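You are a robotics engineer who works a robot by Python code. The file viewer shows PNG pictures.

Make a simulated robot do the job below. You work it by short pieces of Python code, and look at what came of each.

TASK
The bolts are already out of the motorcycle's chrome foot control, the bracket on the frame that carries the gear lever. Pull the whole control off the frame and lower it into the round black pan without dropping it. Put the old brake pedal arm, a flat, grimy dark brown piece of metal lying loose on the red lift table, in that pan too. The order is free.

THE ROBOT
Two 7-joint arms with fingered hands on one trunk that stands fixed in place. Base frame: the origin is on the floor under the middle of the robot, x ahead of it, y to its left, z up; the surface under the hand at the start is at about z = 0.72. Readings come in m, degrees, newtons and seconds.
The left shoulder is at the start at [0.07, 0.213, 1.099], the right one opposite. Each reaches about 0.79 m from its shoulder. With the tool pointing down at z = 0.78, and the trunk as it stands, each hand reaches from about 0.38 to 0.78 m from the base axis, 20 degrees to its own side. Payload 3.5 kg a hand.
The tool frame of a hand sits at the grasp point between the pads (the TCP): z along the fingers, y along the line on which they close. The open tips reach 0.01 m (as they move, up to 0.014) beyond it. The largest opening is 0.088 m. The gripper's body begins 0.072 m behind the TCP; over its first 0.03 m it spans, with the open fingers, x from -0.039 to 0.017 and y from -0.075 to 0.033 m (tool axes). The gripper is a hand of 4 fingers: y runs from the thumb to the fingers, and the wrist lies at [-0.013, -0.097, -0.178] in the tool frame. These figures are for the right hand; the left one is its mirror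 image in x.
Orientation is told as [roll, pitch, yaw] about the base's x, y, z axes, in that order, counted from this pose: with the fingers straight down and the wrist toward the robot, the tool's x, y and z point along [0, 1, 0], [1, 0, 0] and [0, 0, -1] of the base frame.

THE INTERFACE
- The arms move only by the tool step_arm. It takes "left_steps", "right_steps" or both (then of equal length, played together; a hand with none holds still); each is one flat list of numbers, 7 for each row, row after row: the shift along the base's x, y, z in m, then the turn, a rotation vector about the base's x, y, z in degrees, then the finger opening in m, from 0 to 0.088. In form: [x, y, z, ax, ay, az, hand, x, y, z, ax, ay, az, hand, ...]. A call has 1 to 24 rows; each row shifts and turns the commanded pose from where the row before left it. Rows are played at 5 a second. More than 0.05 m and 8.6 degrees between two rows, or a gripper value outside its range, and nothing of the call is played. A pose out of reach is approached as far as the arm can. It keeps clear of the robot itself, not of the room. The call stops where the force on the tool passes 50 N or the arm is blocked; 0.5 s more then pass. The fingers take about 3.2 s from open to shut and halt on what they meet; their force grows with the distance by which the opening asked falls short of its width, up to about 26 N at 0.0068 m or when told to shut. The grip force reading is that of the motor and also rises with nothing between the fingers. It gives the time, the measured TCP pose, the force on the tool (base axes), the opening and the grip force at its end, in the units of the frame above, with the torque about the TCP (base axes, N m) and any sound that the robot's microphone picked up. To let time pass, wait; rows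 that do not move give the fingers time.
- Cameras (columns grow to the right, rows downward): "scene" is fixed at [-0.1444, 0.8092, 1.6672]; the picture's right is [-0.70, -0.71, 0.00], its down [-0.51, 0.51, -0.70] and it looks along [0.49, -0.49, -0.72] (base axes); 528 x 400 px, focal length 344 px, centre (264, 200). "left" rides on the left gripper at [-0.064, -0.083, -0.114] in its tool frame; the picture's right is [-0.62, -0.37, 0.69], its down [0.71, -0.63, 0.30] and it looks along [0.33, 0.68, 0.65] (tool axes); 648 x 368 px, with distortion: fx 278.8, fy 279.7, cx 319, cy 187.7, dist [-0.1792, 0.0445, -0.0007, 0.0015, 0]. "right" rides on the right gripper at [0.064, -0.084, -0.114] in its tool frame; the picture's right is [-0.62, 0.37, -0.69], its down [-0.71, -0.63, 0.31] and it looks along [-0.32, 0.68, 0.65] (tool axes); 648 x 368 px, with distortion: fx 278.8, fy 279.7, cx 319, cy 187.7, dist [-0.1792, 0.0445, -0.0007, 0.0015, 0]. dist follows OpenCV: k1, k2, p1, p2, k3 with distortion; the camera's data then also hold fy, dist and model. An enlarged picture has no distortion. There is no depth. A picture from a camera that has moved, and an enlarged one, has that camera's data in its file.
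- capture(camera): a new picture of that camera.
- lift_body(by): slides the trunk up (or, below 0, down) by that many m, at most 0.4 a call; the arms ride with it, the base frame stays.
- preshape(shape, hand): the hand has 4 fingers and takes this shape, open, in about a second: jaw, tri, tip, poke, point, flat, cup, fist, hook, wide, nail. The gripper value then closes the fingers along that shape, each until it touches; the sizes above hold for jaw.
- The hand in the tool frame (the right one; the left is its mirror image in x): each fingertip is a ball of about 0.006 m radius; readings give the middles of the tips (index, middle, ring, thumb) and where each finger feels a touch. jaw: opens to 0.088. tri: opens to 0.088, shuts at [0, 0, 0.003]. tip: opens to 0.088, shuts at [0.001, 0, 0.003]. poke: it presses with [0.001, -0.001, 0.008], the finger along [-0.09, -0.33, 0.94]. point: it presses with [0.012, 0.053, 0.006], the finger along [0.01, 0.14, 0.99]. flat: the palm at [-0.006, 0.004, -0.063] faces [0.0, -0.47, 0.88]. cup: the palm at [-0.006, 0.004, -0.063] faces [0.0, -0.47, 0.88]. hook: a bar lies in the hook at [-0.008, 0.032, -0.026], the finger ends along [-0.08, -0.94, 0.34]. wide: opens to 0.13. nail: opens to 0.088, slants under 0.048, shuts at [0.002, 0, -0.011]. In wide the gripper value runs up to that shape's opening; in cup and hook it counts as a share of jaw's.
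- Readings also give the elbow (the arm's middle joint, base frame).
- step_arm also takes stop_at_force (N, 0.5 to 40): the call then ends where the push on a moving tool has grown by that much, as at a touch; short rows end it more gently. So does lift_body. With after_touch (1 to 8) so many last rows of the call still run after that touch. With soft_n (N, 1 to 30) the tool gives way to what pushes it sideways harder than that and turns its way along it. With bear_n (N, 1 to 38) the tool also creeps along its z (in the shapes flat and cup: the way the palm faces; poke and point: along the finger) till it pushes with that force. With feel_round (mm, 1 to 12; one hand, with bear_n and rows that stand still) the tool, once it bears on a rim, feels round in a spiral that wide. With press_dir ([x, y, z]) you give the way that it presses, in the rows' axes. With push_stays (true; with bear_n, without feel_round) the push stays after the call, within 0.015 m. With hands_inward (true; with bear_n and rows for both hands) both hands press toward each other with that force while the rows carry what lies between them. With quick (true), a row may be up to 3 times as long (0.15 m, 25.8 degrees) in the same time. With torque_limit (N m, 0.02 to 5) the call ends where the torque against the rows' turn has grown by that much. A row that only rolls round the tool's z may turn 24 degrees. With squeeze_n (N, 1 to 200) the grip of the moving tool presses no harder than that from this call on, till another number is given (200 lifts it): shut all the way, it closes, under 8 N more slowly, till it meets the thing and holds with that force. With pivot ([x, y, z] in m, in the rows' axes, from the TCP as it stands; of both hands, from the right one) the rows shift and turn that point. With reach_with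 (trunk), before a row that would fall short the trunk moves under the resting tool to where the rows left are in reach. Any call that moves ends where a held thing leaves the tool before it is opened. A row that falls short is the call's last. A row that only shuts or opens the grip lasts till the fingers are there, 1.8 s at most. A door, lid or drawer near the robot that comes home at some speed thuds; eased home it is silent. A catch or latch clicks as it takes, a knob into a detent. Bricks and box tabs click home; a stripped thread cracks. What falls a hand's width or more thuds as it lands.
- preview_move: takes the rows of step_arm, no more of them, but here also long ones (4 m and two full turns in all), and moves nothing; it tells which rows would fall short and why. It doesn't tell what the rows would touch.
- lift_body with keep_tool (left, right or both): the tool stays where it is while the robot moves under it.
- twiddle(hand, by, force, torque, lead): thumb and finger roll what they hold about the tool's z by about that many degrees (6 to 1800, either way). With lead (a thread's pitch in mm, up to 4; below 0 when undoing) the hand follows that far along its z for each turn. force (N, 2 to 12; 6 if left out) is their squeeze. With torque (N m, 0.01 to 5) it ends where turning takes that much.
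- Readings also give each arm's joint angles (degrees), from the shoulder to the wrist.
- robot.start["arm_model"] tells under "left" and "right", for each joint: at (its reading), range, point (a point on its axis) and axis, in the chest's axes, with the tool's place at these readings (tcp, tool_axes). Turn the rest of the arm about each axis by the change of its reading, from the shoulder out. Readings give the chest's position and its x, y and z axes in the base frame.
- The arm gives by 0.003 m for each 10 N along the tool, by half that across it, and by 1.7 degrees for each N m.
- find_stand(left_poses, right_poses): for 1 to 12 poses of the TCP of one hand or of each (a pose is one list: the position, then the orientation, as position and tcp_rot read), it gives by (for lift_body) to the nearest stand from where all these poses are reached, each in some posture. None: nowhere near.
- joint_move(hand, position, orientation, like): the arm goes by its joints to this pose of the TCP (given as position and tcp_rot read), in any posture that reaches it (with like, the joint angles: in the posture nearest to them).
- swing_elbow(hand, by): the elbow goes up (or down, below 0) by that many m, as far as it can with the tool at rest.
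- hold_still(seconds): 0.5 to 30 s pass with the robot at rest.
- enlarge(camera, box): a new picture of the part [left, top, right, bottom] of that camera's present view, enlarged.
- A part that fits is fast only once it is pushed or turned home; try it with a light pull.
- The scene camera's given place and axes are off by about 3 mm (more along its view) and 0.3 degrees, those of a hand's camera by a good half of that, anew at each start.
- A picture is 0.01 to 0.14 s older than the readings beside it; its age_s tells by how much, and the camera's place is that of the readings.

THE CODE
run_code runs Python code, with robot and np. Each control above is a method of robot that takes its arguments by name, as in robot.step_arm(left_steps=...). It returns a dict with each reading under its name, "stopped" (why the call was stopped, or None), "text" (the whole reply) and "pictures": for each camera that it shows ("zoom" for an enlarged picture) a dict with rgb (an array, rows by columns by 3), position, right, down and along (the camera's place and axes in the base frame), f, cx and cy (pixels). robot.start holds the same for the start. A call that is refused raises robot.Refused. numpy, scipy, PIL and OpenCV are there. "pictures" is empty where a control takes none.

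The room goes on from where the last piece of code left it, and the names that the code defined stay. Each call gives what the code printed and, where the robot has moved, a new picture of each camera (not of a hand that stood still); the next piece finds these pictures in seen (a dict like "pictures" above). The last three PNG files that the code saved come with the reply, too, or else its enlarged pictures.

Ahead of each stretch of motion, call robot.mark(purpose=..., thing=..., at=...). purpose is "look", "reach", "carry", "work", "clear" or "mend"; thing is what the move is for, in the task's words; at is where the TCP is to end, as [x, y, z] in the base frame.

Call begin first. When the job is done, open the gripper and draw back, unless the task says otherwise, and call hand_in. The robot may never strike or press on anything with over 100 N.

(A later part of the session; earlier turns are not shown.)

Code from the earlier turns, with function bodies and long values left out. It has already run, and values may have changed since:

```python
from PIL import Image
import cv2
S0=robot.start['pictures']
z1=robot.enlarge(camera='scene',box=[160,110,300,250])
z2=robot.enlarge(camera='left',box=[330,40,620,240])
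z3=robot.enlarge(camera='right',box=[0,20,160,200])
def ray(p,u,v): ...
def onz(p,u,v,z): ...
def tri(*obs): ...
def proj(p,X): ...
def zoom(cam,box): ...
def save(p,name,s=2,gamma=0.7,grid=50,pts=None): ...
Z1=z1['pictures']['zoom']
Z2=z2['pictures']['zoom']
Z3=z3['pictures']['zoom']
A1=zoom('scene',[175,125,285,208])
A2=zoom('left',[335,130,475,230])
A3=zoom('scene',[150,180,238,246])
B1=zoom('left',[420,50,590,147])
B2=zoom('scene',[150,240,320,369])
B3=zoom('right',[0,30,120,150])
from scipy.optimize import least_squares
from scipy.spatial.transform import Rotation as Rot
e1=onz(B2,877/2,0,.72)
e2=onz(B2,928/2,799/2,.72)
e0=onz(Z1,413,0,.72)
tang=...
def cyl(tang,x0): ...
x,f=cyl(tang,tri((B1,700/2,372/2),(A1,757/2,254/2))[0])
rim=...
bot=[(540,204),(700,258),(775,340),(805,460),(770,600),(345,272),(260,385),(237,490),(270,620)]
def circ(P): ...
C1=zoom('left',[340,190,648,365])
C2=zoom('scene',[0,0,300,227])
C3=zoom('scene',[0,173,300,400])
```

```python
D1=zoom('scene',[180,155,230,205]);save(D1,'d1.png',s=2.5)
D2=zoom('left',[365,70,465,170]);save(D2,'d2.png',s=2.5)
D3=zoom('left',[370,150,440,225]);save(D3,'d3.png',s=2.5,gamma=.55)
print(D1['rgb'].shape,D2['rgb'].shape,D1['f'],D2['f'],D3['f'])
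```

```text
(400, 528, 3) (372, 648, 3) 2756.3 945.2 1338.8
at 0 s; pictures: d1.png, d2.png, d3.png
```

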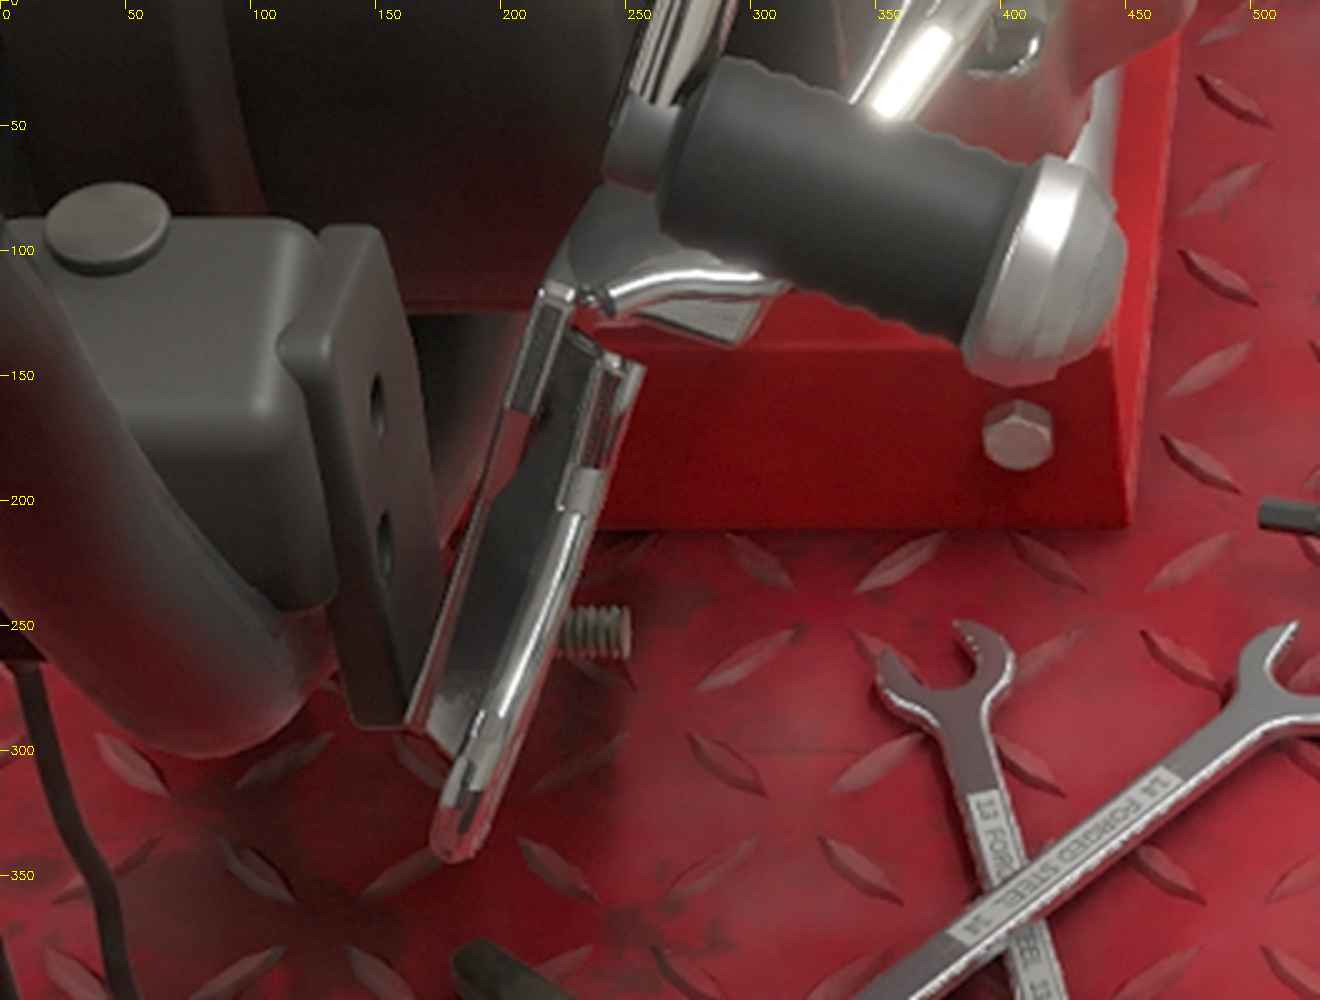

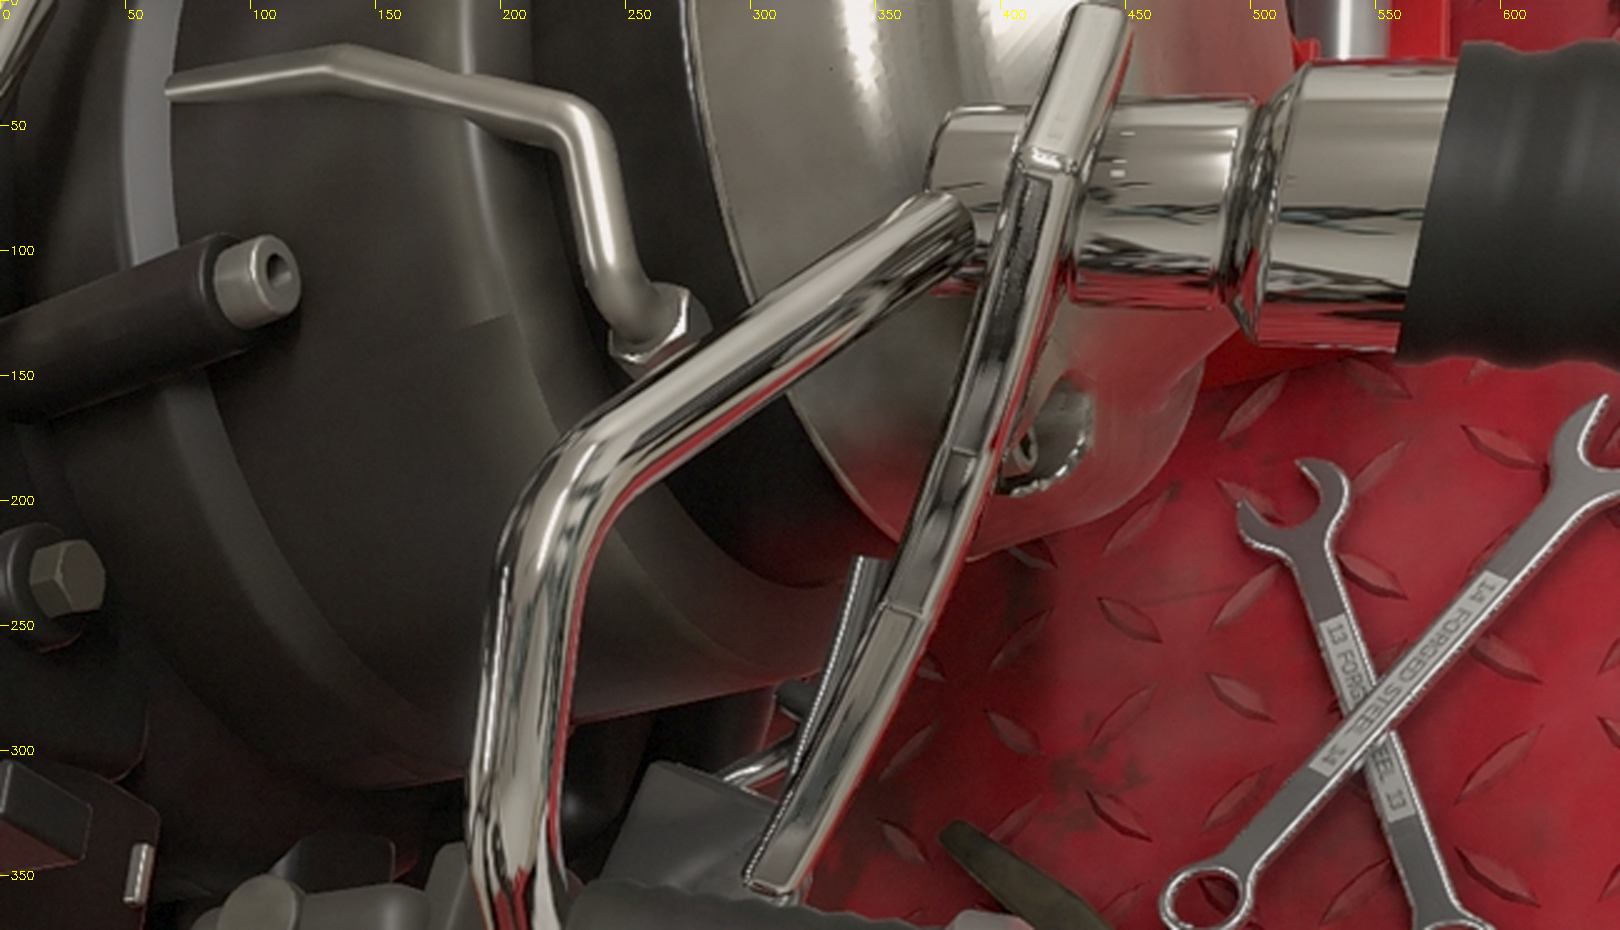

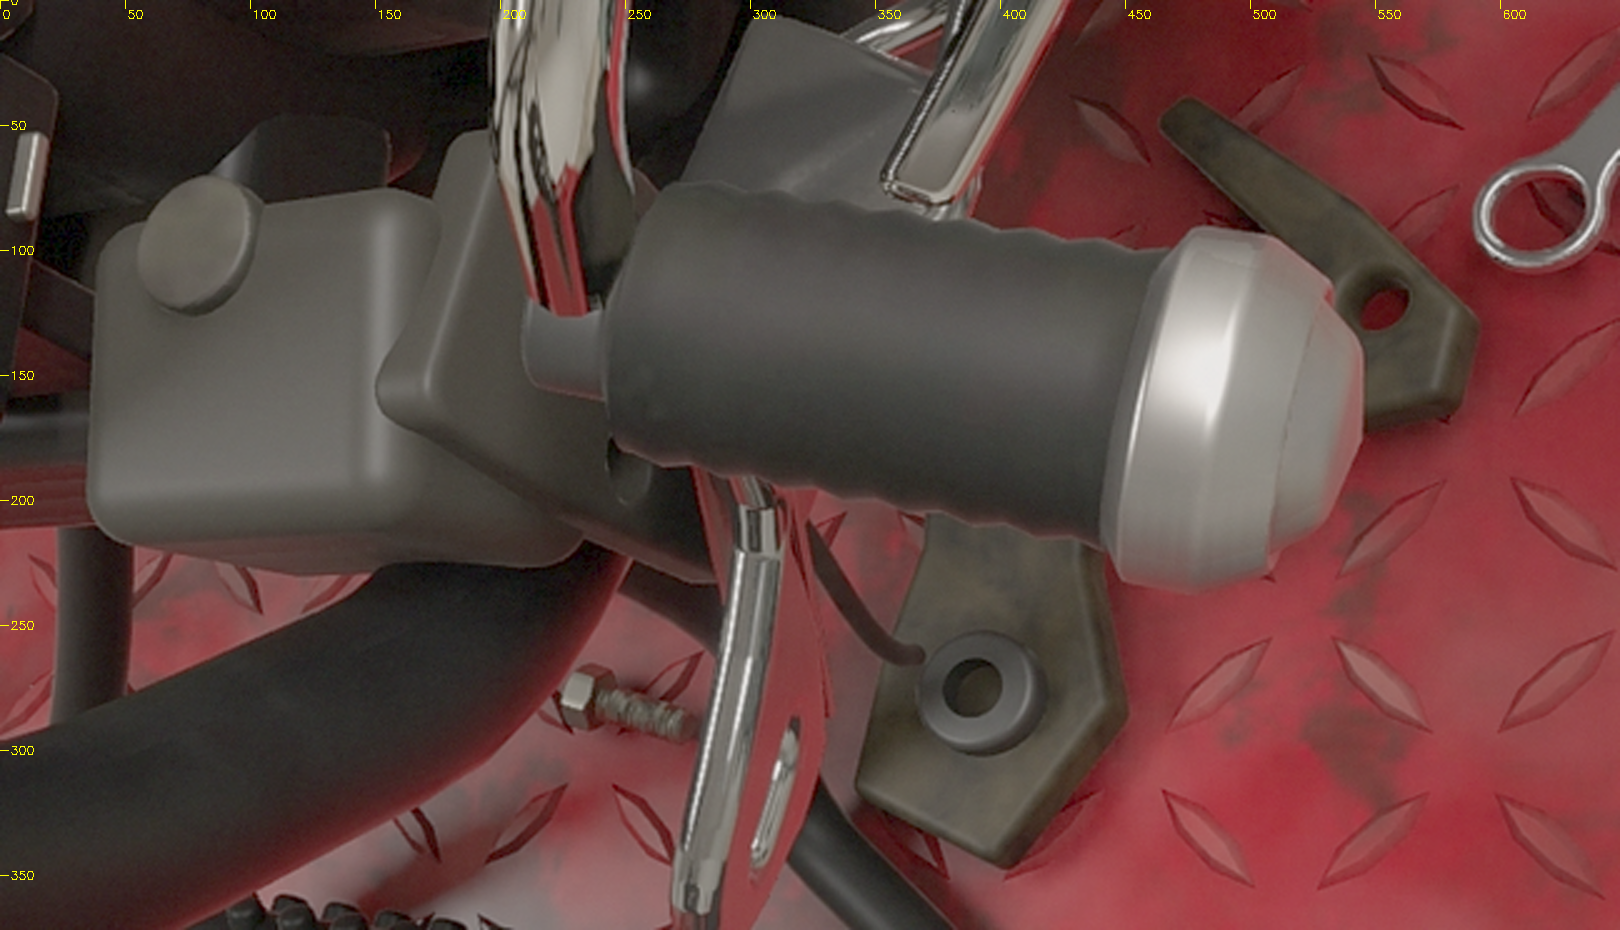

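```python
def camid(p):
    for k in S0:
        if np.allclose(p['position'],S0[k]['position'],atol=2e-3): return k
obs={'ring14':[(A3,749/2,340/2),(A2,1053/2,281/2),(B3,461/2,684/2)],
'ring13':[(A3,918/2,398/2),(A2,1257/2,322/2),(Z3,126,302)],
'boss':[(A3,394/2,548/2),(A2,723/2,558/2)],
'hole':[(A3,655/2,373/2),(A2,961/2,331/2),(B3,411/2,606/2)],
'tip':[(A3,548/2,272/2),(A2,843/2,219/2)],
'wire':[(A3,364/2,520/2),(A2,693/2,540/2)],
'button':[(D1,107/2.5,222/2.5),(D3,195/2.5,242/2.5)],
'lug':[(B1,152/2,342/2),(B3,118/2,262/2)],
'lugtip':[(B1,192/2,240/2),(B3,241/2,314/2)],
'jaw14':[(A1,592/2,622/2),(B1,545/2,551/2),(Z3,288,339)],
'jaw13':[(A1,428/2,618/2),(B1,328/2,594/2),(Z3,293,286)],
'ratchet':[(A1,641/2,403/2),(B1,583/2,216/2),(Z3,420,358)],
'mountcorner':[(D1,322/2.5,345/2.5),(D3,425/2.5,385/2.5)],
}
cams=['scene','left','right']
def corr(p,c):
    q=dict(p);R=Rot.from_rotvec(c[3:]).as_matrix()
    q['position']=p['position']+c[:3]
    for a in('right','down','along'): q[a]=R@p[a]
    return q
names=list(obs);X0=np.array([tri(*obs[n])[0] for n in names])
def res(x):
    C=x[:18].reshape(3,6);X=x[18:].reshape(-1,3);r=[]
    for i,n in enumerate(names):
        for p,u,v in obs[n]:
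            q=corr(p,C[cams.index(camid(p))]);r+=list((proj(q,X[i])[0]-[u,v])/p['f']/0.001)
    for i,s in enumerate([1,.6,.6]):
        r+=list(C[i,:3]/(.003*s))+list(C[i,3:]/np.radians(.3*s))
    r.append((X[1,2]-.724)/.005)
    return np.array(r)
s=least_squares(res,np.r_[np.zeros(18),X0.ravel()],loss='soft_l1')
CC=s.x[:18].reshape(3,6);print(CC[:,:3],np.degrees(CC[:,3:]));print(np.abs(s.fun).max())
U=np.array([-1,-1,0])/2**.5;Wd=np.array([-1,1,0])/2**.5
def bk(X): X=np.array(X);return np.array([X@U,X@Wd,X[2]])
def fb(u,w,z): return u*U+w*Wd+np.array([0,0,z])
for n,X in zip(names,s.x[18:].reshape(-1,3)): print(n,X,bk(X))
def cc(p): return corr(p,CC[cams.index(camid(p))])
def T(*o): 
    X,r=tri(*[(cc(p),u,v) for p,u,v in o]);return X,bk(X),r
x,f=cyl([(cc(p),u,v) for p,u,v in tang],T((B1,700/2,372/2),(A1,757/2,254/2))[0]);print(T((B1,700/2,372/2),(A1,757/2,254/2)),x,np.degrees(x[2:4]),f)
st=[(D1,735,58),(D1,1010,160),(D1,668,230),(D1,955,345),(D3,690,182),(D3,1140,250),(D3,630,455),(D3,1090,545)]
c0=T((D1,845/2.5,198/2.5),(D3,885/2.5,358/2.5));x2,f=cyl([(cc(p),u*.8,v*.8) for p,u,v in st],c0[0]);print(c0,x2,np.degrees(x2[2:4]),f)
print('plate tip',T((A1,190/2,695/2),(A2,565/2,708/2)))
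print('plate notch',T((D1,577/2.5,510/2.5),(D3,755/2.5,552/2.5)))
print('lever bend',T((A1,372/2,135/2),(D2,570/2.5,490/2.5)))
print('shift cap',T((A1,490/2,422/2),(A2,915/2,398/2)))
print('shift base',T((A1,278/2,358/2),(A2,487/2,362/2)))
print('peg end',T((A1,905/2,305/2),(B1,1070/2,370/2)))
print('rubber start',T((A1,650/2,213/2),(B1,420/2,371/2)))
def onu(p,u,v,uu):
    o,d=ray(p,u,v);return o+d*(uu-o@U)/(d@U)
```

```text
[[-0.0009 -0.0015 -0.0004]
 [-0.0006 -0.0002 -0.0004]
 [ 0.001   0.0007  0.0009]] [[-0.1087  0.1958 -0.2798]
 [ 0.0322 -0.0449 -0.0518]
 [ 0.0307  0.01    0.0052]]
3.564929903571712
ring14 [0.6017 0.3257 0.7269] [-0.6557 -0.1952  0.7269]
ring13 [0.5517 0.3004 0.7216] [-0.6025 -0.1777  0.7216]
boss [0.6059 0.4554 0.7337] [-0.7505 -0.1064  0.7337]
hole [0.6111 0.3543 0.7266] [-0.6826 -0.1816  0.7266]
tip [0.6711 0.3512 0.7255] [-0.7229 -0.2262  0.7255]
wire [0.6146 0.4577 0.7403] [-0.7583 -0.1109  0.7403]
button [0.5657 0.4448 1.0228] [-0.7145 -0.0855  1.0228]
lug [0.5241 0.2852 1.053 ] [-0.5722 -0.1689  1.053 ]
lugtip [0.5274 0.2684 1.0608] [-0.5627 -0.1832  1.0608]
jaw14 [0.6158 0.1919 0.7225] [-0.5711 -0.2997  0.7225]
jaw13 [0.6668 0.2384 0.7188] [-0.6401 -0.3029  0.7188]
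ratchet [0.7032 0.0857 0.7209] [-0.5578 -0.4367  0.7209]
mountcorner [0.5285 0.4353 1.0165] [-0.6815 -0.0659  1.0165]
(array([0.4534, 0.2442, 1.0276]), array([-0.4933, -0.1479,  1.0276]), [0.0027, 0.0027]) [ 0.4516  1.0278  3.7624 -0.3339  0.0184] [215.5689 -19.1338] [ 0.0005  0.0003  0.0002  0.     -0.0005  0.0004 -0.0008 -0.0002  0.0003 -0.0002  0.      0.0003 -0.0002  0.0001 -0.0002]
(array([0.4583, 0.3913, 1.0594]), array([-0.6008, -0.0474,  1.0594]), [0.0004, 0.0004]) [ 0.4582  1.0594  3.766  -0.3524  0.013 ] [215.7737 -20.1928] [-0.0005  0.0001 -0.0005  0.0001  0.0001  0.0002  0.0001  0.0002]
plate tip (array([0.4732, 0.4616, 0.9746]), array([-0.661 , -0.0082,  0.9746]), [0.0007, 0.0007])
plate notch (array([0.4902, 0.422 , 1.0012]), array([-0.645 , -0.0482,  1.0012]), [0.0, 0.0])
lever bend (array([0.4933, 0.358 , 1.1107]), array([-0.602 , -0.0957,  1.1107]), [0.0001, 0.0001])
shift cap (array([0.4327, 0.3712, 1.0485]), array([-0.5684, -0.0435,  1.0485]), [0.0012, 0.0012])
shift base (array([0.4769, 0.4106, 1.0696]), array([-0.6276, -0.0469,  1.0696]), [0.0003, 0.0003])
peg end (array([0.4156, 0.2188, 1.0154]), array([-0.4486, -0.1392,  1.0154]), [0.001, 0.001])
rubber start (array([0.4836, 0.2647, 1.039 ]), array([-0.5291, -0.1548,  1.039 ]), [0.0001, 0.0001])
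at 0 s; pictures: none, as the robot has not moved
```

```python
az,el=np.radians(215.7),np.radians(-19.7)
a=np.array([np.cos(az)*np.cos(el),np.sin(az)*np.cos(el),np.sin(el)])
def onpl(p,u,v,P,n):
    o,d=ray(cc(p),u,v);return o+d*((P-o)@n)/(d@n)
pt=np.array([0.4732,0.4616,0.9746]);pn=np.array([0.4902,0.422,1.0012]);lug=np.array([0.5241,0.2852,1.053]);rs=np.array([0.4836,0.2647,1.039])
for n,P in dict(pt=pt,pn=pn,lug=lug,lugtip=np.array([0.5274,0.2684,1.0608]),bend=np.array([0.4933,0.358,1.1107]),sb=np.array([0.4769,0.4106,1.0696]),pe=np.array([0.4156,0.2188,1.0154])).items(): print(n,(P-rs)@a)
stud=onpl(D1,562/2.5,632/2.5,pt+.004*a,a);print('stud',stud,bk(stud))
print('stud tip',bk(onpl(D1,628/2.5,632/2.5,stud,Wd)))
print('holes',bk(onu(cc(D1),377/2.5,408/2.5,-.679)),bk(onu(cc(D1),386/2.5,545/2.5,-.679)),bk(onu(cc(D1),405/2.5,725/2.5,-.679)))
for q in [(965,452),(900,610),(772,885)]: print('edge',bk(onpl(D2,q[0]/2.5,q[1]/2.5,lug,a)))
print('edge corner',T((A1,462/2,232/2),(D2,900/2.5,610/2.5)),T((A1,462/2,232/2),(D2,965/2.5,452/2.5)),T((D1,940/2.5,30/2.5),(D2,900/2.5,610/2.5)))
print('low rear',T((A1,410/2,283/2),(D2,860/2.5,558/2.5)))
E1=zoom('scene',[180,70,260,160]);save(E1,'e1.png')
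E2=zoom('scene',[275,0,345,60]);save(E2,'e2.png')
E3=zoom('left',[150,120,420,360]);save(E3,'e3.png')
```

```text
pt -0.07851399022679752
pn -0.07872240060712009
lug -0.04694614947260172
lugtip -0.04286881718138549
bend -0.08284368565873813
sb -0.08534815487186274
pe 0.08516189006635849
stud [0.48   0.434  0.9922] [-0.6463 -0.0325  0.9922]
stud tip [-0.637  -0.0325  0.9923]
holes [-0.679  -0.0782  0.9937] [-0.679  -0.0687  0.9753] [-0.679  -0.0596  0.9472]
edge [-0.5787 -0.1242  1.0555]
edge [-0.5777 -0.0926  1.0724]
edge [-0.5742 -0.0429  1.1046]
edge corner (array([0.4716, 0.3443, 1.0792]), array([-0.5769, -0.09  ,  1.0792]), [0.0023, 0.0023]) (array([0.5038, 0.3208, 1.0495]), array([-0.5831, -0.1294,  1.0495]), [0.0017, 0.0017]) (array([0.5032, 0.34  , 1.0341]), array([-0.5962, -0.1154,  1.0341]), [0.0003, 0.0003])
low rear (array([0.5124, 0.3378, 1.0363]), array([-0.6012, -0.1235,  1.0363]), [0.0004, 0.0004])
at 0 s; pictures: e1.png, e2.png, e3.png
```

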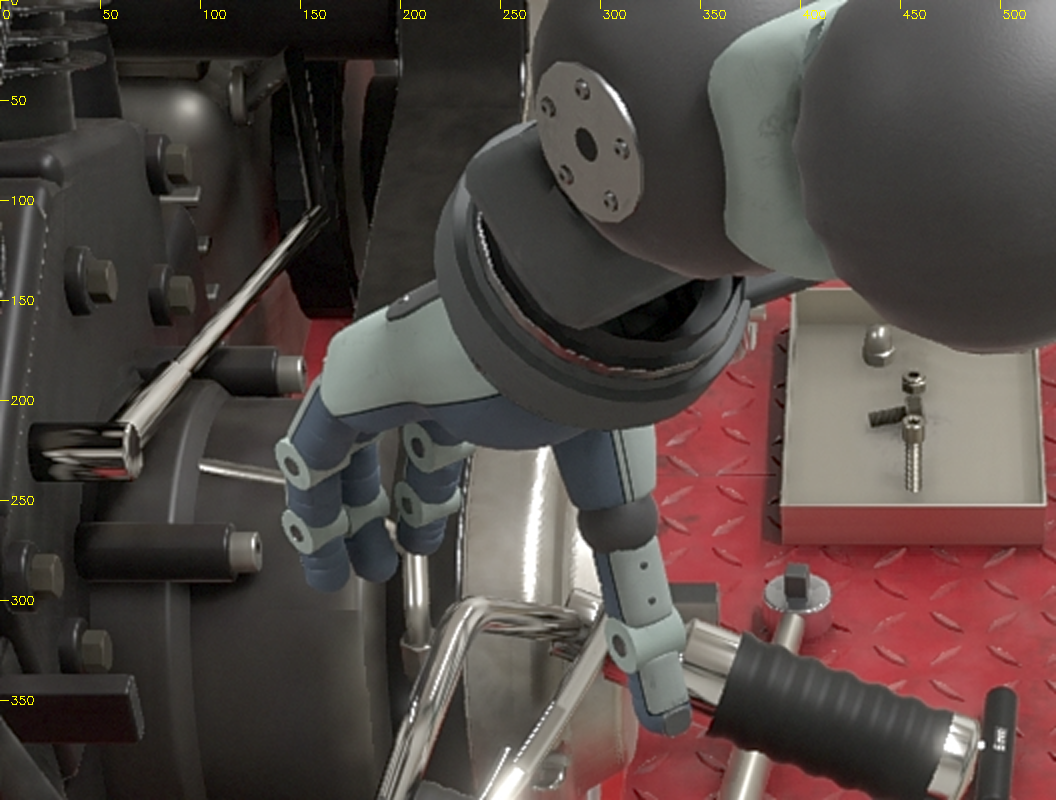

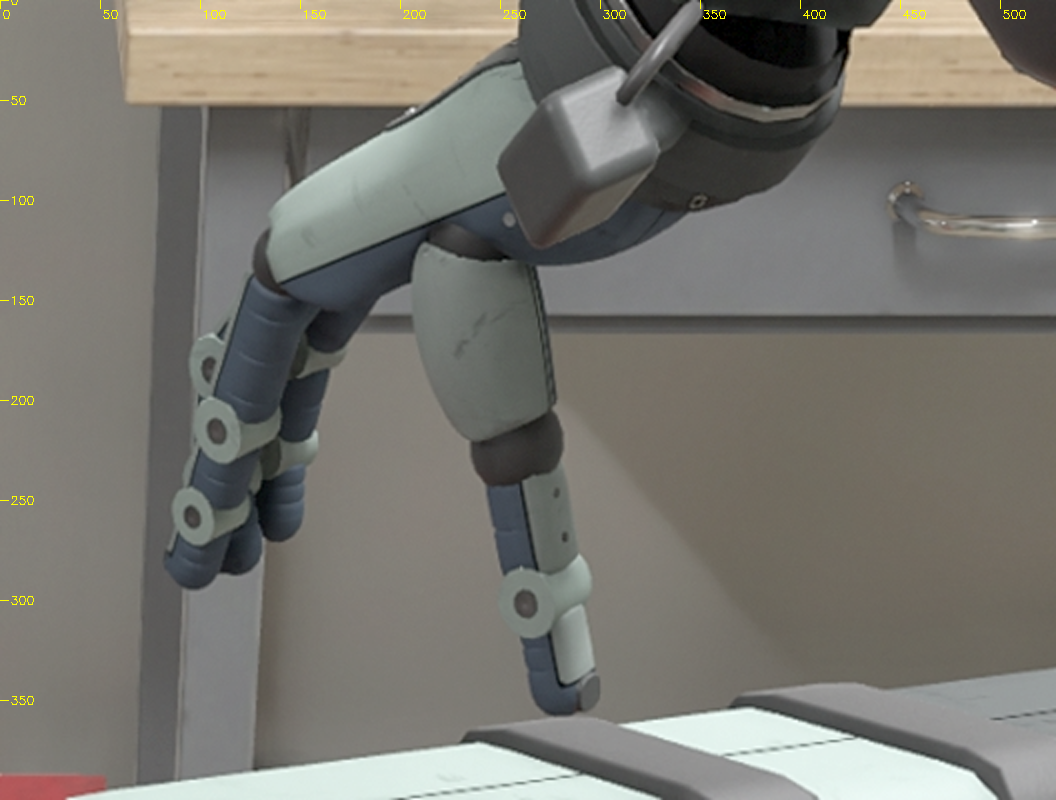

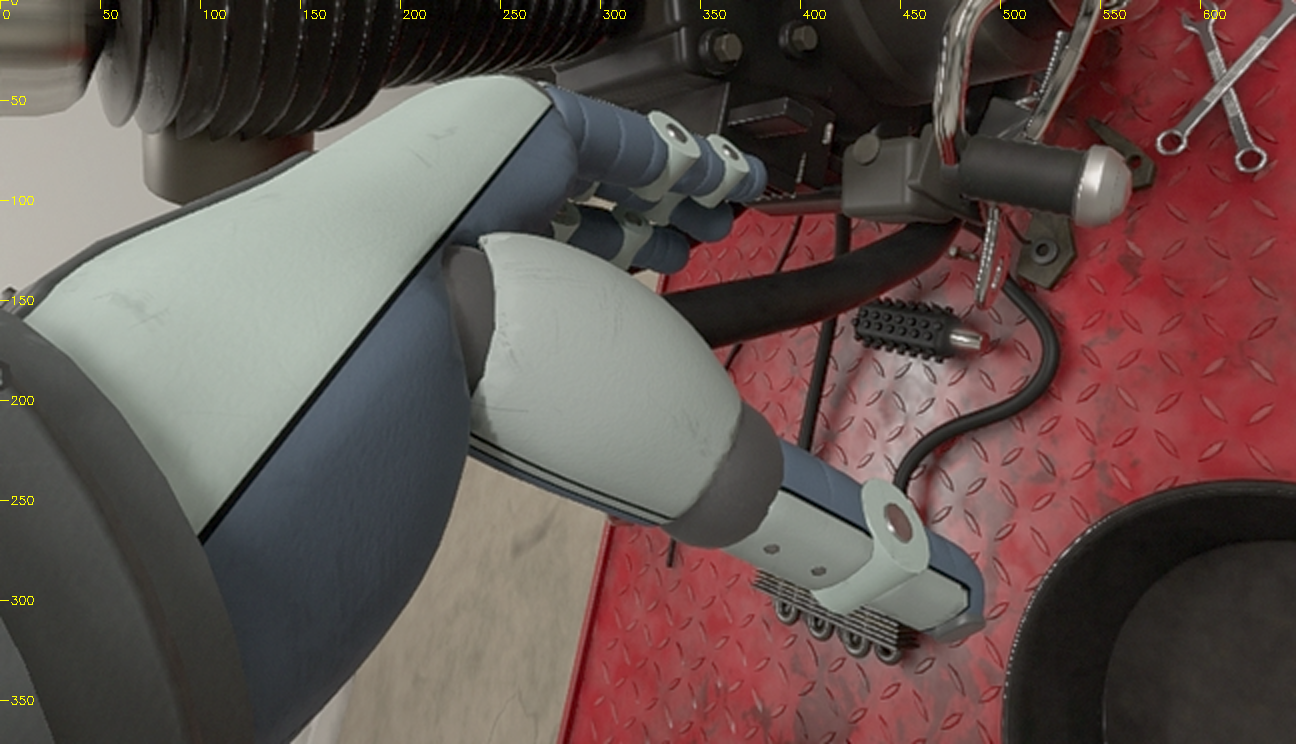

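```python
R0=np.array([[0,1,0],[1,0,0],[0,0,-1.]]).T
def rpy2R(r): return Rot.from_euler('xyz',r,degrees=True).as_matrix()@R0
def R2rpy(R): return Rot.from_matrix(R@R0.T).as_euler('xyz',degrees=True)
def rv(ax,deg): ax=np.array(ax,float);return Rot.from_rotvec(ax/np.linalg.norm(ax)*np.radians(deg)).as_matrix()
AM=robot.start['arm_model']
def fk(q,chest=(0.001,0.0013,1.0983),side='left'):
    m=AM[side];R=np.eye(3);t=np.zeros(3);pts=[]
    for i in range(7):
        p=np.array(m['point'][i]);pts.append(R@p+t)
        Ri=rv(m['axis'][i],q[i]-m['at'][i]);t=R@(p-Ri@p)+t;R=R@Ri
    CA=np.array(robot.start['chest axes']).T
    return CA@(R@np.array(m['tcp'])+t)+chest,CA@R@np.array(m['tool_axes']).T,np.array(pts)@CA.T+chest
last=robot.start
cmdP=np.array(last['left_position']);cmdR=rpy2R(last['left_tcp_rot'])
def rows_to(P0,Rr0,wps,ds=.04,da=7.5):
    rows=[]
    for wp in wps:
        P,R,g=wp[:3];r=np.degrees(Rot.from_matrix(R@Rr0.T).as_rotvec());d=np.array(P)-P0
        n=wp[3] if len(wp)>3 else max(1,int(np.ceil(max(np.linalg.norm(d)/ds,np.linalg.norm(r)/da))))
        rows+=[list(d/n)+list(r/n)+[g]]*n;P0=np.array(P);Rr0=R
    return [float(v) for r in rows for v in r]
def Rpeg(phi):
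    x=-a;z=np.array([0,0,-1.]);z=z-(z@x)*x;z/=np.linalg.norm(z);y=np.cross(z,x)
    R=np.c_[x,y,z];return R@rv([1,0,0],phi)
for phi in (0,15,30,45,60):
    R=Rpeg(phi);G=rs+a*.008+R[:,2]*.03;Pp=G-R[:,2]*.09
    print(phi,R2rpy(R),'z',bk(R[:,2]),'wrist',G+R@[.013,-.097,-.178])
    print(robot.preview_move(left_steps=rows_to(cmdP,cmdR,[(Pp,R,.07),(G,R,.07)]))['text'])
```

```text
0 [ 19.7   0.  -54.3] z [-0.3327 -0.0545 -0.9415] wrist [0.3903 0.3171 1.18  ]
every row is in reach
left fingertips at the last pose, as now bent (base frame): [[0.509, 0.221, 1.005], [0.521, 0.228, 1.008], [0.531, 0.236, 1.016], [0.455, 0.304, 1.007]]
15 [ 20.3389  14.1033 -49.1388] z [-0.3632  0.2028 -0.9094] wrist [0.4091 0.2794 1.1989]
left hand would fall short: row 5 (row 5: the arm would meet the robot's body; short by 0.006 m and 1.0 degrees; another posture of the arm reaches the last pose; with reach_with the robot looks for a place from which the rows are in reach)
left fingertips at the last pose, as now bent (base frame): [[0.507, 0.232, 0.994], [0.518, 0.239, 0.997], [0.528, 0.246, 1.005], [0.448, 0.307, 1.02]]
30 [ 22.4623  28.082  -43.2867] z [-0.3689  0.4463 -0.8153] wrist [0.4332 0.2408 1.207 ]
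left hand would fall short: row 4, 6, 7, 8 (row 4: the arm would meet the robot's body; short by 0.011 m and 2.0 degrees; another posture of the arm reaches the last pose; with reach_with the robot looks for a place from which the rows are in reach)
left fingertips at the last pose, as now bent (base frame): [[0.502, 0.244, 0.986], [0.513, 0.252, 0.989], [0.524, 0.258, 0.996], [0.442, 0.306, 1.034]]
45 [ 26.8559  41.7376 -35.6713] z [-0.3495  0.6593 -0.6657] wrist [0.461  0.2041 1.2038]
left hand would fall short: row 4, 6, 8 (row 4: the arm would meet the robot's body; short by 0.014 m and 3.0 degrees; another posture of the arm reaches the last pose; with reach_with the robot looks for a place from which the rows are in reach)
left fingertips at the last pose, as now bent (base frame): [[0.495, 0.257, 0.981], [0.506, 0.264, 0.984], [0.517, 0.27, 0.991], [0.439, 0.302, 1.049]]
60 [ 35.6066  54.6207 -24.0208] z [-0.3063  0.8274 -0.4707] wrist [0.4907 0.1717 1.1894]
left hand would fall short: row 4, 6, 8 (row 4: the arm would meet the robot's body; short by 0.015 m and 4.0 degrees; another posture of the arm reaches the last pose; with reach_with the robot looks for a place from which the rows are in reach)
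left fingertips at the last pose, as now bent (base frame): [[0.486, 0.269, 0.98], [0.497, 0.277, 0.984], [0.509, 0.282, 0.99], [0.438, 0.294, 1.063]]
at 0 s; pictures: scene
```

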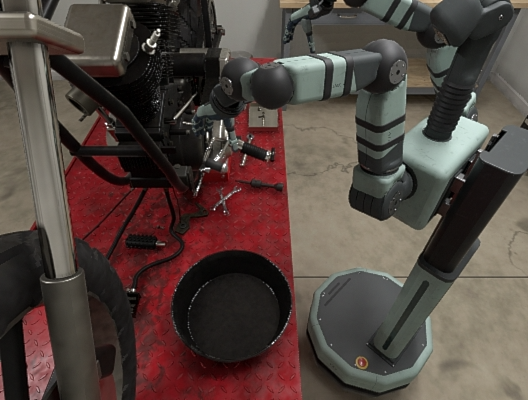

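```python
from scipy.spatial.transform import Slerp
def show(r):
    global last
    last=r
    print('t',r['time_s'],'stopped',r['stopped'])
    for k in r:
        if k.startswith('left_'): print(' ',k,r[k])
    print('  chest',r['chest position'],'bk',bk(r['left_position']))
def bez(ctrl,R1,g,n,Rr0=None,g0=None):
    Rr0=cmdR if Rr0 is None else Rr0
    sl=Slerp([0,1],Rot.from_matrix([Rr0,R1]));out=[]
    for i in range(1,n+1):
        t=i/n;t=.5*t+.5*(3*t*t-2*t**3);Q=[np.array(c,float) for c in ctrl]
        while len(Q)>1: Q=[Q[j]*(1-t)+Q[j+1]*t for j in range(len(Q)-1)]
        out.append((Q[0],sl(t).as_matrix(),g if g0 is None else g0+(g-g0)*t,1))
    return out
def go(wps,**kw):
    global cmdP,cmdR
    r=robot.step_arm(left_steps=rows_to(cmdP,cmdR,wps),**kw)
    if r['stopped'] or 'soft_n' in kw or 'bear_n' in kw:
        cmdP=np.array(r['left_position']);cmdR=rpy2R(r['left_tcp_rot'])
    else: cmdP=np.array(wps[-1][0]);cmdR=wps[-1][1]
    show(r);print('  cmd',cmdP,R2rpy(cmdR))
    ex=[l for l in r['text'].split('\n') if not l.startswith(('left_','right_','chest','trunk','time_s'))]
    print(ex)
    return r
def pv(wps): print(robot.preview_move(left_steps=rows_to(cmdP,cmdR,wps))['text'])
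R=Rpeg(10);G=rs+a*.008+R[:,2]*.03;Pp=G-R[:,2]*.105
w=bez([cmdP,(0.42,0.27,1.21),Pp],R,.078,11,g0=.088)
t=robot.preview_move(left_steps=rows_to(cmdP,cmdR,w))['text'];print(t)
if t.startswith('every'):
    robot.mark(purpose='reach',thing='chrome foot control',at=[float(v) for v in G])
    r=go(w)
```

```text
left hand would fall short: row 7, 8, 9 (row 7: the arm would meet the robot's body; short by 0.017 m and 4.0 degrees; another posture of the arm reaches the last pose; with reach_with the robot looks for a place from which the rows are in reach)
left fingertips at the last pose, as now bent (base frame): [[0.491, 0.193, 1.094], [0.502, 0.2, 1.098], [0.512, 0.207, 1.105], [0.433, 0.271, 1.113]]
at 0 s; pictures: scene
```

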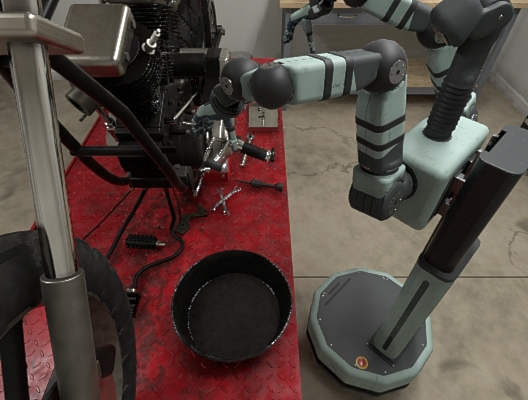

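```python
RNG=np.array(AM['left']['range'])
def ik(P,R,q0,cz=1.0983,ez=None):
    ch=np.array([0.001,0.0013,cz])
    def f(q):
        p,Rr,pts=fk(q,ch)
        r=list((p-P)*100)+list(Rot.from_matrix(Rr@R.T).as_rotvec()*20)+list((q-q0)*1e-4)
        if ez is not None: r.append((pts[3][2]-ez)*5)
        return r
    s=least_squares(f,np.clip(q0,RNG[:,0]+.1,RNG[:,1]-.1),bounds=(RNG[:,0],RNG[:,1]))
    p,Rr,pts=fk(s.x,ch)
    return s.x,np.linalg.norm(s.fun[:6]),pts
q0=np.array(last['left_joint angles'])
for nm,P in (('pre',Pp),('G',G)):
    for ez in (1.4,1.35,1.3,1.25,1.2,1.1):
        q,e,pts=ik(P,R,q0,ez=ez);print(nm,ez,q.round(0),round(e,3),pts[3])
for phi in (0,5,10):
  for mid in [(0.42,0.33,1.17),(0.43,0.30,1.16),(0.44,0.29,1.19)]:
    R=Rpeg(phi);G=rs+a*.008+R[:,2]*.03;Pp=G-R[:,2]*.10
    w=bez([cmdP,mid,Pp],R,.078,11,g0=.088)+bez([Pp,G],R,.07,5,Rr0=R)
    print(phi,mid,robot.preview_move(left_steps=rows_to(cmdP,cmdR,w))['text'].split('\n')[0])
```

```text
pre 1.4 [170. -14. -31. 111. -48. -29. -46.] 0.002 [0.1434 0.1537 1.3793]
pre 1.35 [162. -23. -45. 109. -66. -25. -41.] 0.002 [0.1745 0.1163 1.3581]
pre 1.3 [162. -23. -45. 109. -66. -25. -40.] 0.012 [0.1747 0.1163 1.3581]
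pre 1.25 [162. -23. -46. 109. -66. -25. -40.] 0.022 [0.175  0.1163 1.358 ]
pre 1.2 [162. -23. -46. 109. -66. -25. -40.] 0.032 [0.1752 0.1163 1.3579]
pre 1.1 [162. -23. -46. 109. -66. -25. -40.] 0.053 [0.1756 0.1164 1.3577]
G 1.4 [164.   5. -17. 117. -20. -18. -65.] 0.003 [0.1757 0.2482 1.3727]
G 1.35 [154. -13. -38. 115. -51. -13. -56.] 0.0 [0.2173 0.162  1.35  ]
G 1.3 [142. -23. -56. 113. -70.  -8. -51.] 0.005 [0.2529 0.1194 1.3113]
G 1.25 [142. -23. -56. 113. -71.  -8. -51.] 0.027 [0.2534 0.1194 1.3109]
G 1.2 [142. -23. -56. 113. -71.  -7. -51.] 0.05 [0.2538 0.1194 1.3105]
G 1.1 [142. -23. -56. 113. -71.  -7. -51.] 0.096 [0.2548 0.1195 1.3096]
0 (0.42, 0.33, 1.17) every row is in reach
0 (0.43, 0.3, 1.16) every row is in reach
0 (0.44, 0.29, 1.19) every row is in reach
5 (0.42, 0.33, 1.17) every row is in reach
5 (0.43, 0.3, 1.16) every row is in reach
5 (0.44, 0.29, 1.19) every row is in reach
10 (0.42, 0.33, 1.17) every row is in reach
10 (0.43, 0.3, 1.16) every row is in reach
10 (0.44, 0.29, 1.19) every row is in reach
at 0 s; pictures: scene
```

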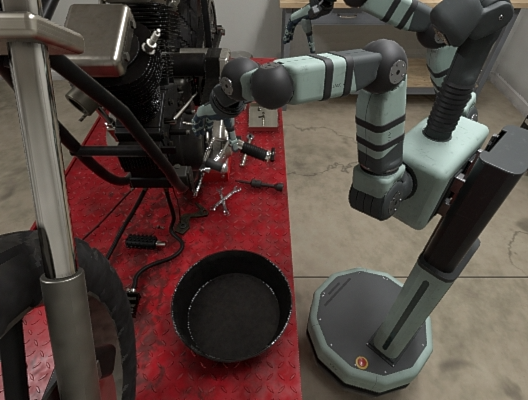

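```python
R=Rpeg(10);G=rs+a*.008+R[:,2]*.03;Pp=G-R[:,2]*.10
w=bez([cmdP,(0.435,0.295,1.185),Pp],R,.078,11,g0=.088)
t=robot.preview_move(left_steps=rows_to(cmdP,cmdR,w))['text'];print(t)
if t.startswith('every'):
    robot.mark(purpose='reach',thing='chrome foot control',at=[float(v) for v in G])
    r=go(w)
```

```text
every row is in reach
left fingertips at the last pose, as now bent (base frame): [[0.491, 0.195, 1.09], [0.503, 0.202, 1.093], [0.513, 0.209, 1.101], [0.433, 0.273, 1.108]]
t 3.0 stopped None
  left_position [0.4655, 0.2357, 1.0997]
  left_tcp_rot [20.1, 9.4, -51.0]
  left_contact_force [0.4, -0.4, 0.0]
  left_wrist_torque [0.02, -0.04, 0.06]
  left_width 0.0805
  left_grasp_force 0.0
  left_shape jaw
  left_fingertips [[-0.0047, 0.0442, 0.0042], [0.0092, 0.045, 0.0021], [0.0227, 0.0458, 0.0005], [0.0001, -0.045, 0.0032]]
  left_joint angles [167.0, -19.2, -37.4, 111.9, -56.2, -26.4, -44.4]
  left_elbow [0.1556, 0.1327, 1.3688]
  chest [0.0022, 0.0012, 1.0985] bk [-0.4958 -0.1625  1.0997]
  cmd [0.4657 0.2369 1.1012] [ 19.98     9.4092 -50.8984]
["left joints allow a turn about the tool's z of: [70.0, 0.0]"]
at 3 s; pictures: scene, left
```

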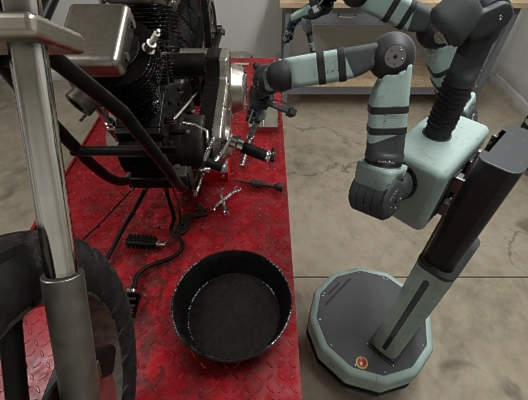

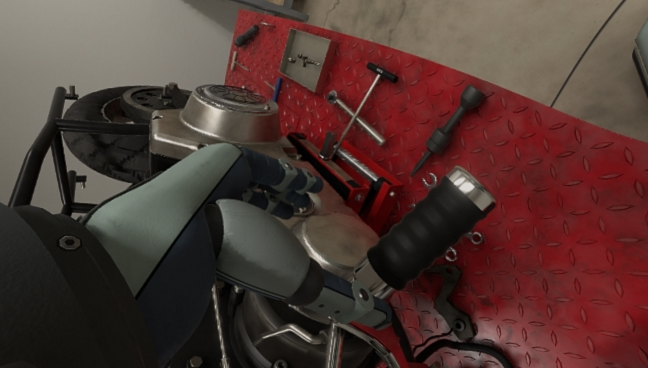

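```python
L1=seen['left']
F1=zoom('left',[290,230,530,368]);save(F1,'f1.png',gamma=.6)
F2=zoom('left',[320,150,540,320]);save(F2,'f2.png',pts=[rs+a*t for t in np.arange(-.04,.09,.01)])
F3=zoom('scene',[185,115,290,205]);save(F3,'f3.png',s=2.5)
print(L1['position'],bk(L1['position']))
```

```text
[0.3442 0.2266 1.1983] [-0.4036 -0.0832  1.1983]
at 3 s; pictures: f1.png, f2.png, f3.png
```

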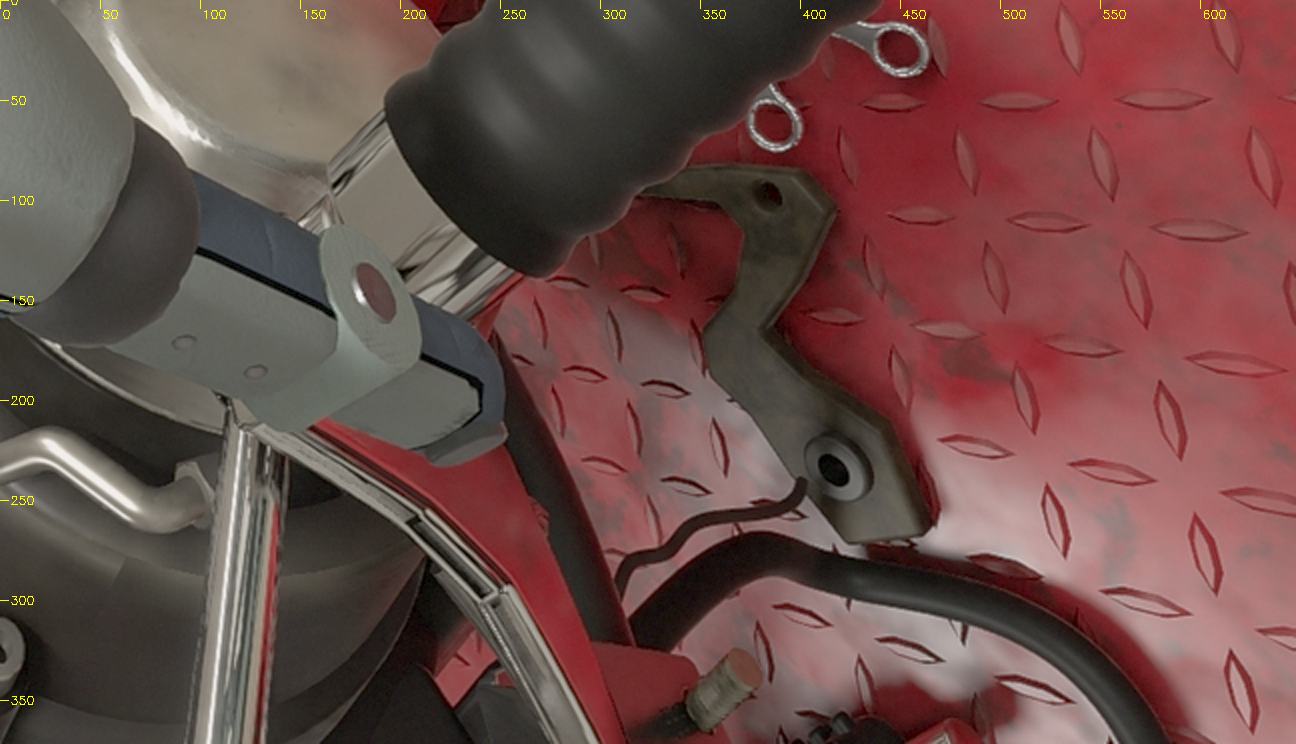

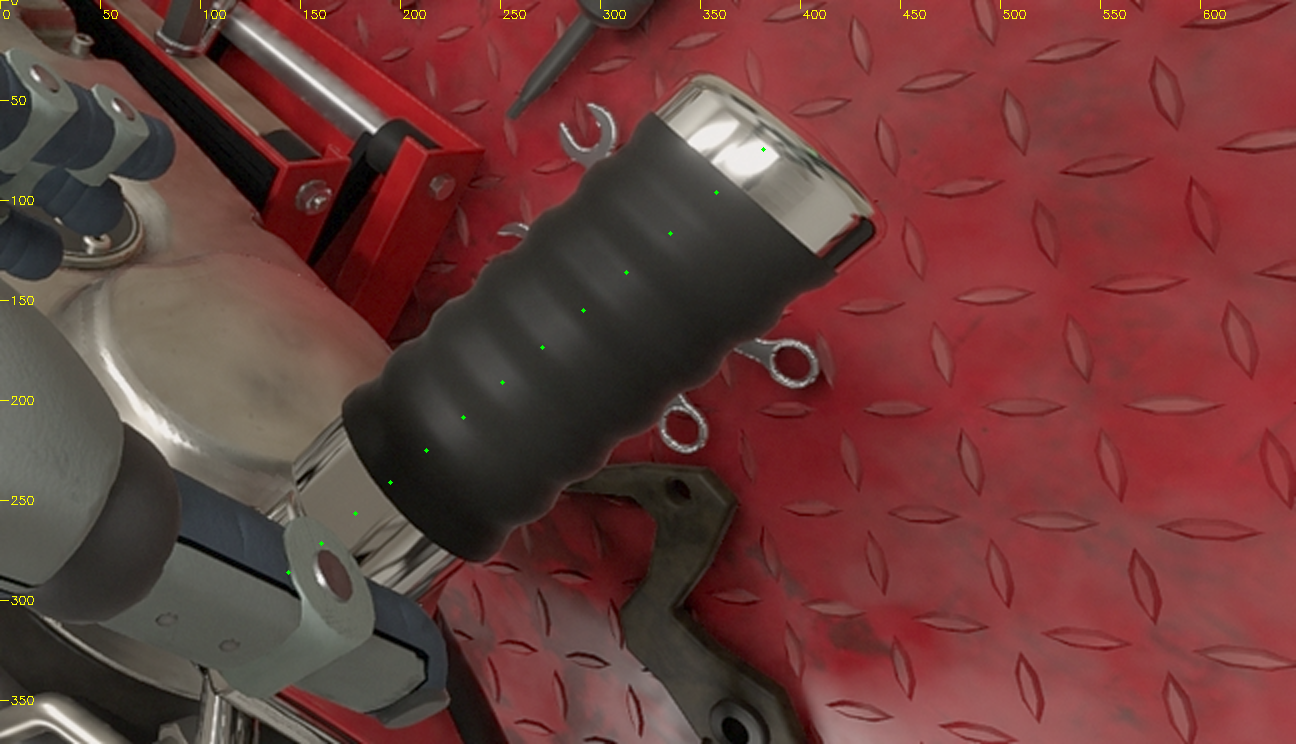

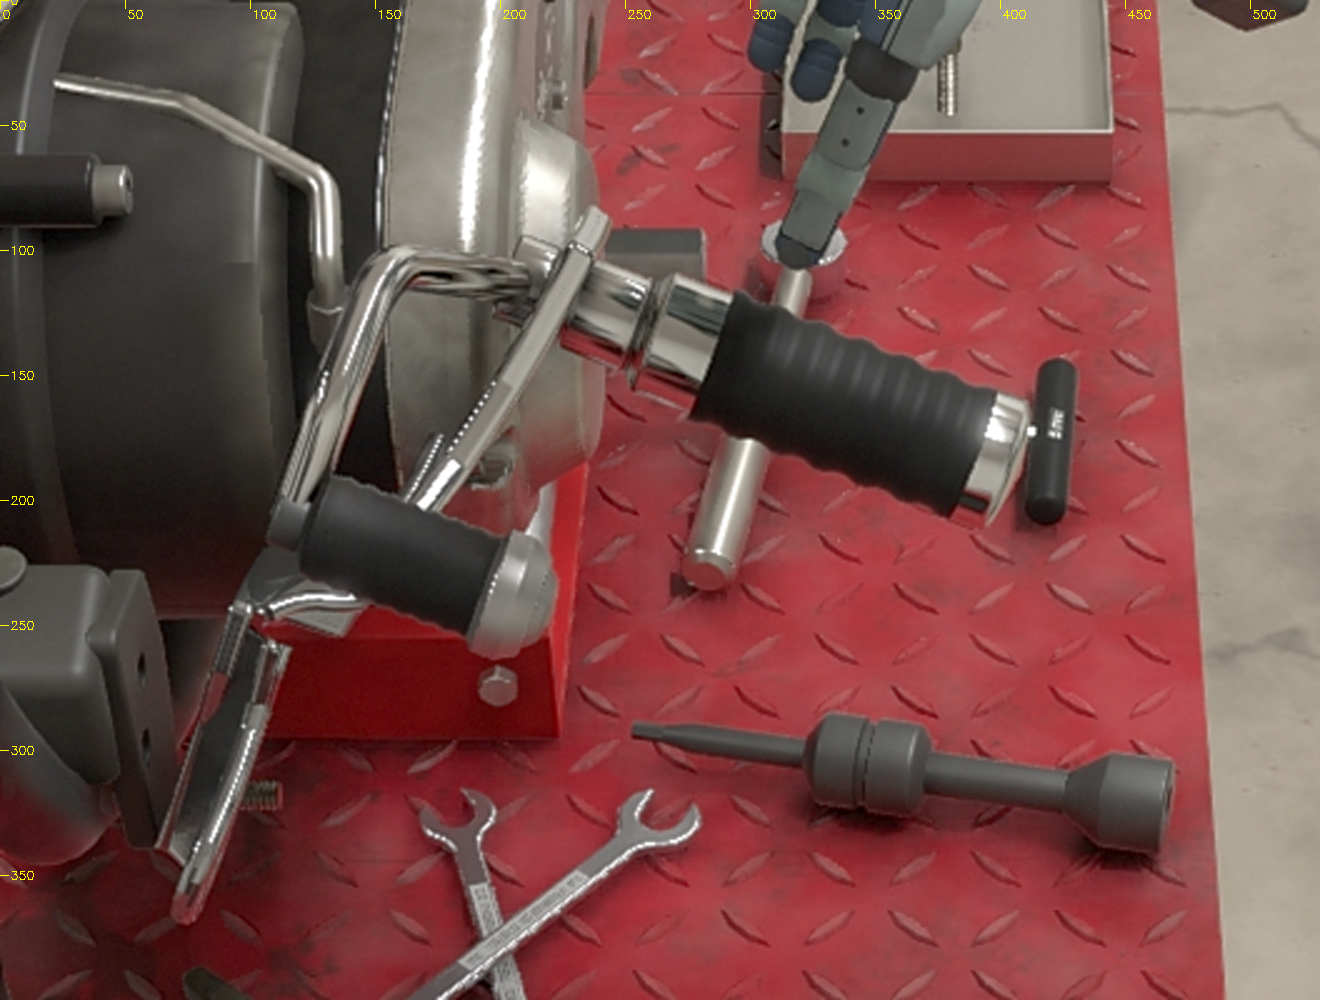

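```python
RL0=np.c_[S0['left']['right'],S0['left']['down'],S0['left']['along']]
def cc(p):
    k=camid(p)
    if k is not None: return corr(p,CC[cams.index(k)])
    Rn=np.c_[p['right'],p['down'],p['along']]@RL0.T
    return corr(p,np.r_[Rn@CC[1,:3],Rn@CC[1,3:]])
print('stud tip',T((F1,744/2,670/2),(D1,627/2.5,632/2.5)))
print('stud base',T((F1,700/2,712/2),(D1,555/2.5,632/2.5)))
print('edge1',T((F1,420/2,520/2),(D2,965/2.5,452/2.5),(F3,503/2.5,385/2.5)))
print('edge2',T((F1,495/2,597/2),(D2,900/2.5,610/2.5),(F3,455/2.5,463/2.5)))
print('ring14',T((F1,775/2,124/2),*obs['ring14']))
print('ring13',T((F1,900/2,50/2),*obs['ring13']))
print('hole',T((F1,769/2,194/2),*obs['hole']))
print('boss',T((F1,833/2,468/2),*obs['boss']))
print('wire',T((F1,803/2,481/2),*obs['wire']))
print('lug',T((F3,580/2.5,250/2.5),*obs['lug']),T((F3,600/2.5,212/2.5),*obs['lugtip']))
tang2=tang+[(F2,350,395),(F2,497,256),(F2,650,115),(F2,492,556),(F2,700,388),(F2,835,277),(F3,735*.8,291*.8),(F3,693*.8,415*.8),(F3,990*.8,387*.8),(F3,945*.8,516*.8)]
x,f=cyl([(cc(p),u,v) for p,u,v in tang2],rs);print(x,rs[1],np.degrees(x[2:4]),f)
F4=zoom('left',[350,318,470,368]);save(F4,'f4.png',gamma=.6)
```

```text
stud tip (array([0.518 , 0.4011, 0.9459]), array([-0.6499, -0.0827,  0.9459]), [0.0015, 0.0015])
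stud base (array([0.5257, 0.4102, 0.9499]), array([-0.6618, -0.0817,  0.9499]), [0.0042, 0.0042])
edge1 (array([0.5008, 0.3225, 1.0515]), array([-0.5822, -0.1261,  1.0515]), [0.0008, 0.0018, 0.0012])
edge2 (array([0.5011, 0.3413, 1.0367]), array([-0.5957, -0.113 ,  1.0367]), [0.0009, 0.0011, 0.0009])
ring14 (array([0.6017, 0.3261, 0.7283]), array([-0.6561, -0.1949,  0.7283]), [0.0022, 0.0006, 0.0006, 0.0012])
ring13 (array([0.5521, 0.301 , 0.7214]), array([-0.6032, -0.1776,  0.7214]), [0.0019, 0.001, 0.0007, 0.0007])
hole (array([0.6115, 0.3546, 0.7274]), array([-0.6831, -0.1817,  0.7274]), [0.0019, 0.0003, 0.001, 0.0008])
boss (array([0.6065, 0.4556, 0.7347]), array([-0.751 , -0.1067,  0.7347]), [0.0025, 0.0016, 0.0009])
wire (array([0.6143, 0.4583, 0.7432]), array([-0.7584, -0.1103,  0.7432]), [0.0029, 0.0015, 0.0016])
lug (array([0.5206, 0.2824, 1.0598]), array([-0.5678, -0.1684,  1.0598]), [0.0037, 0.0047, 0.0017]) (array([0.5263, 0.2675, 1.0635]), array([-0.5613, -0.183 ,  1.0635]), [0.0016, 0.0018, 0.0006])
[ 0.4796  1.04    3.7441 -0.3167  0.0185] 0.2647 [214.5232 -18.1438] [ 0.0006  0.0006  0.0006 -0.0002 -0.0009 -0.0003 -0.0007 -0.0003  0.0001 -0.0003 -0.      0.0004  0.      0.0006  0.0006 -0.0005 -0.0002 -0.0003
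  0.0013  0.0009  0.0004 -0.0009 -0.0013 -0.0004  0.0001]
at 3 s; pictures: f4.png
```

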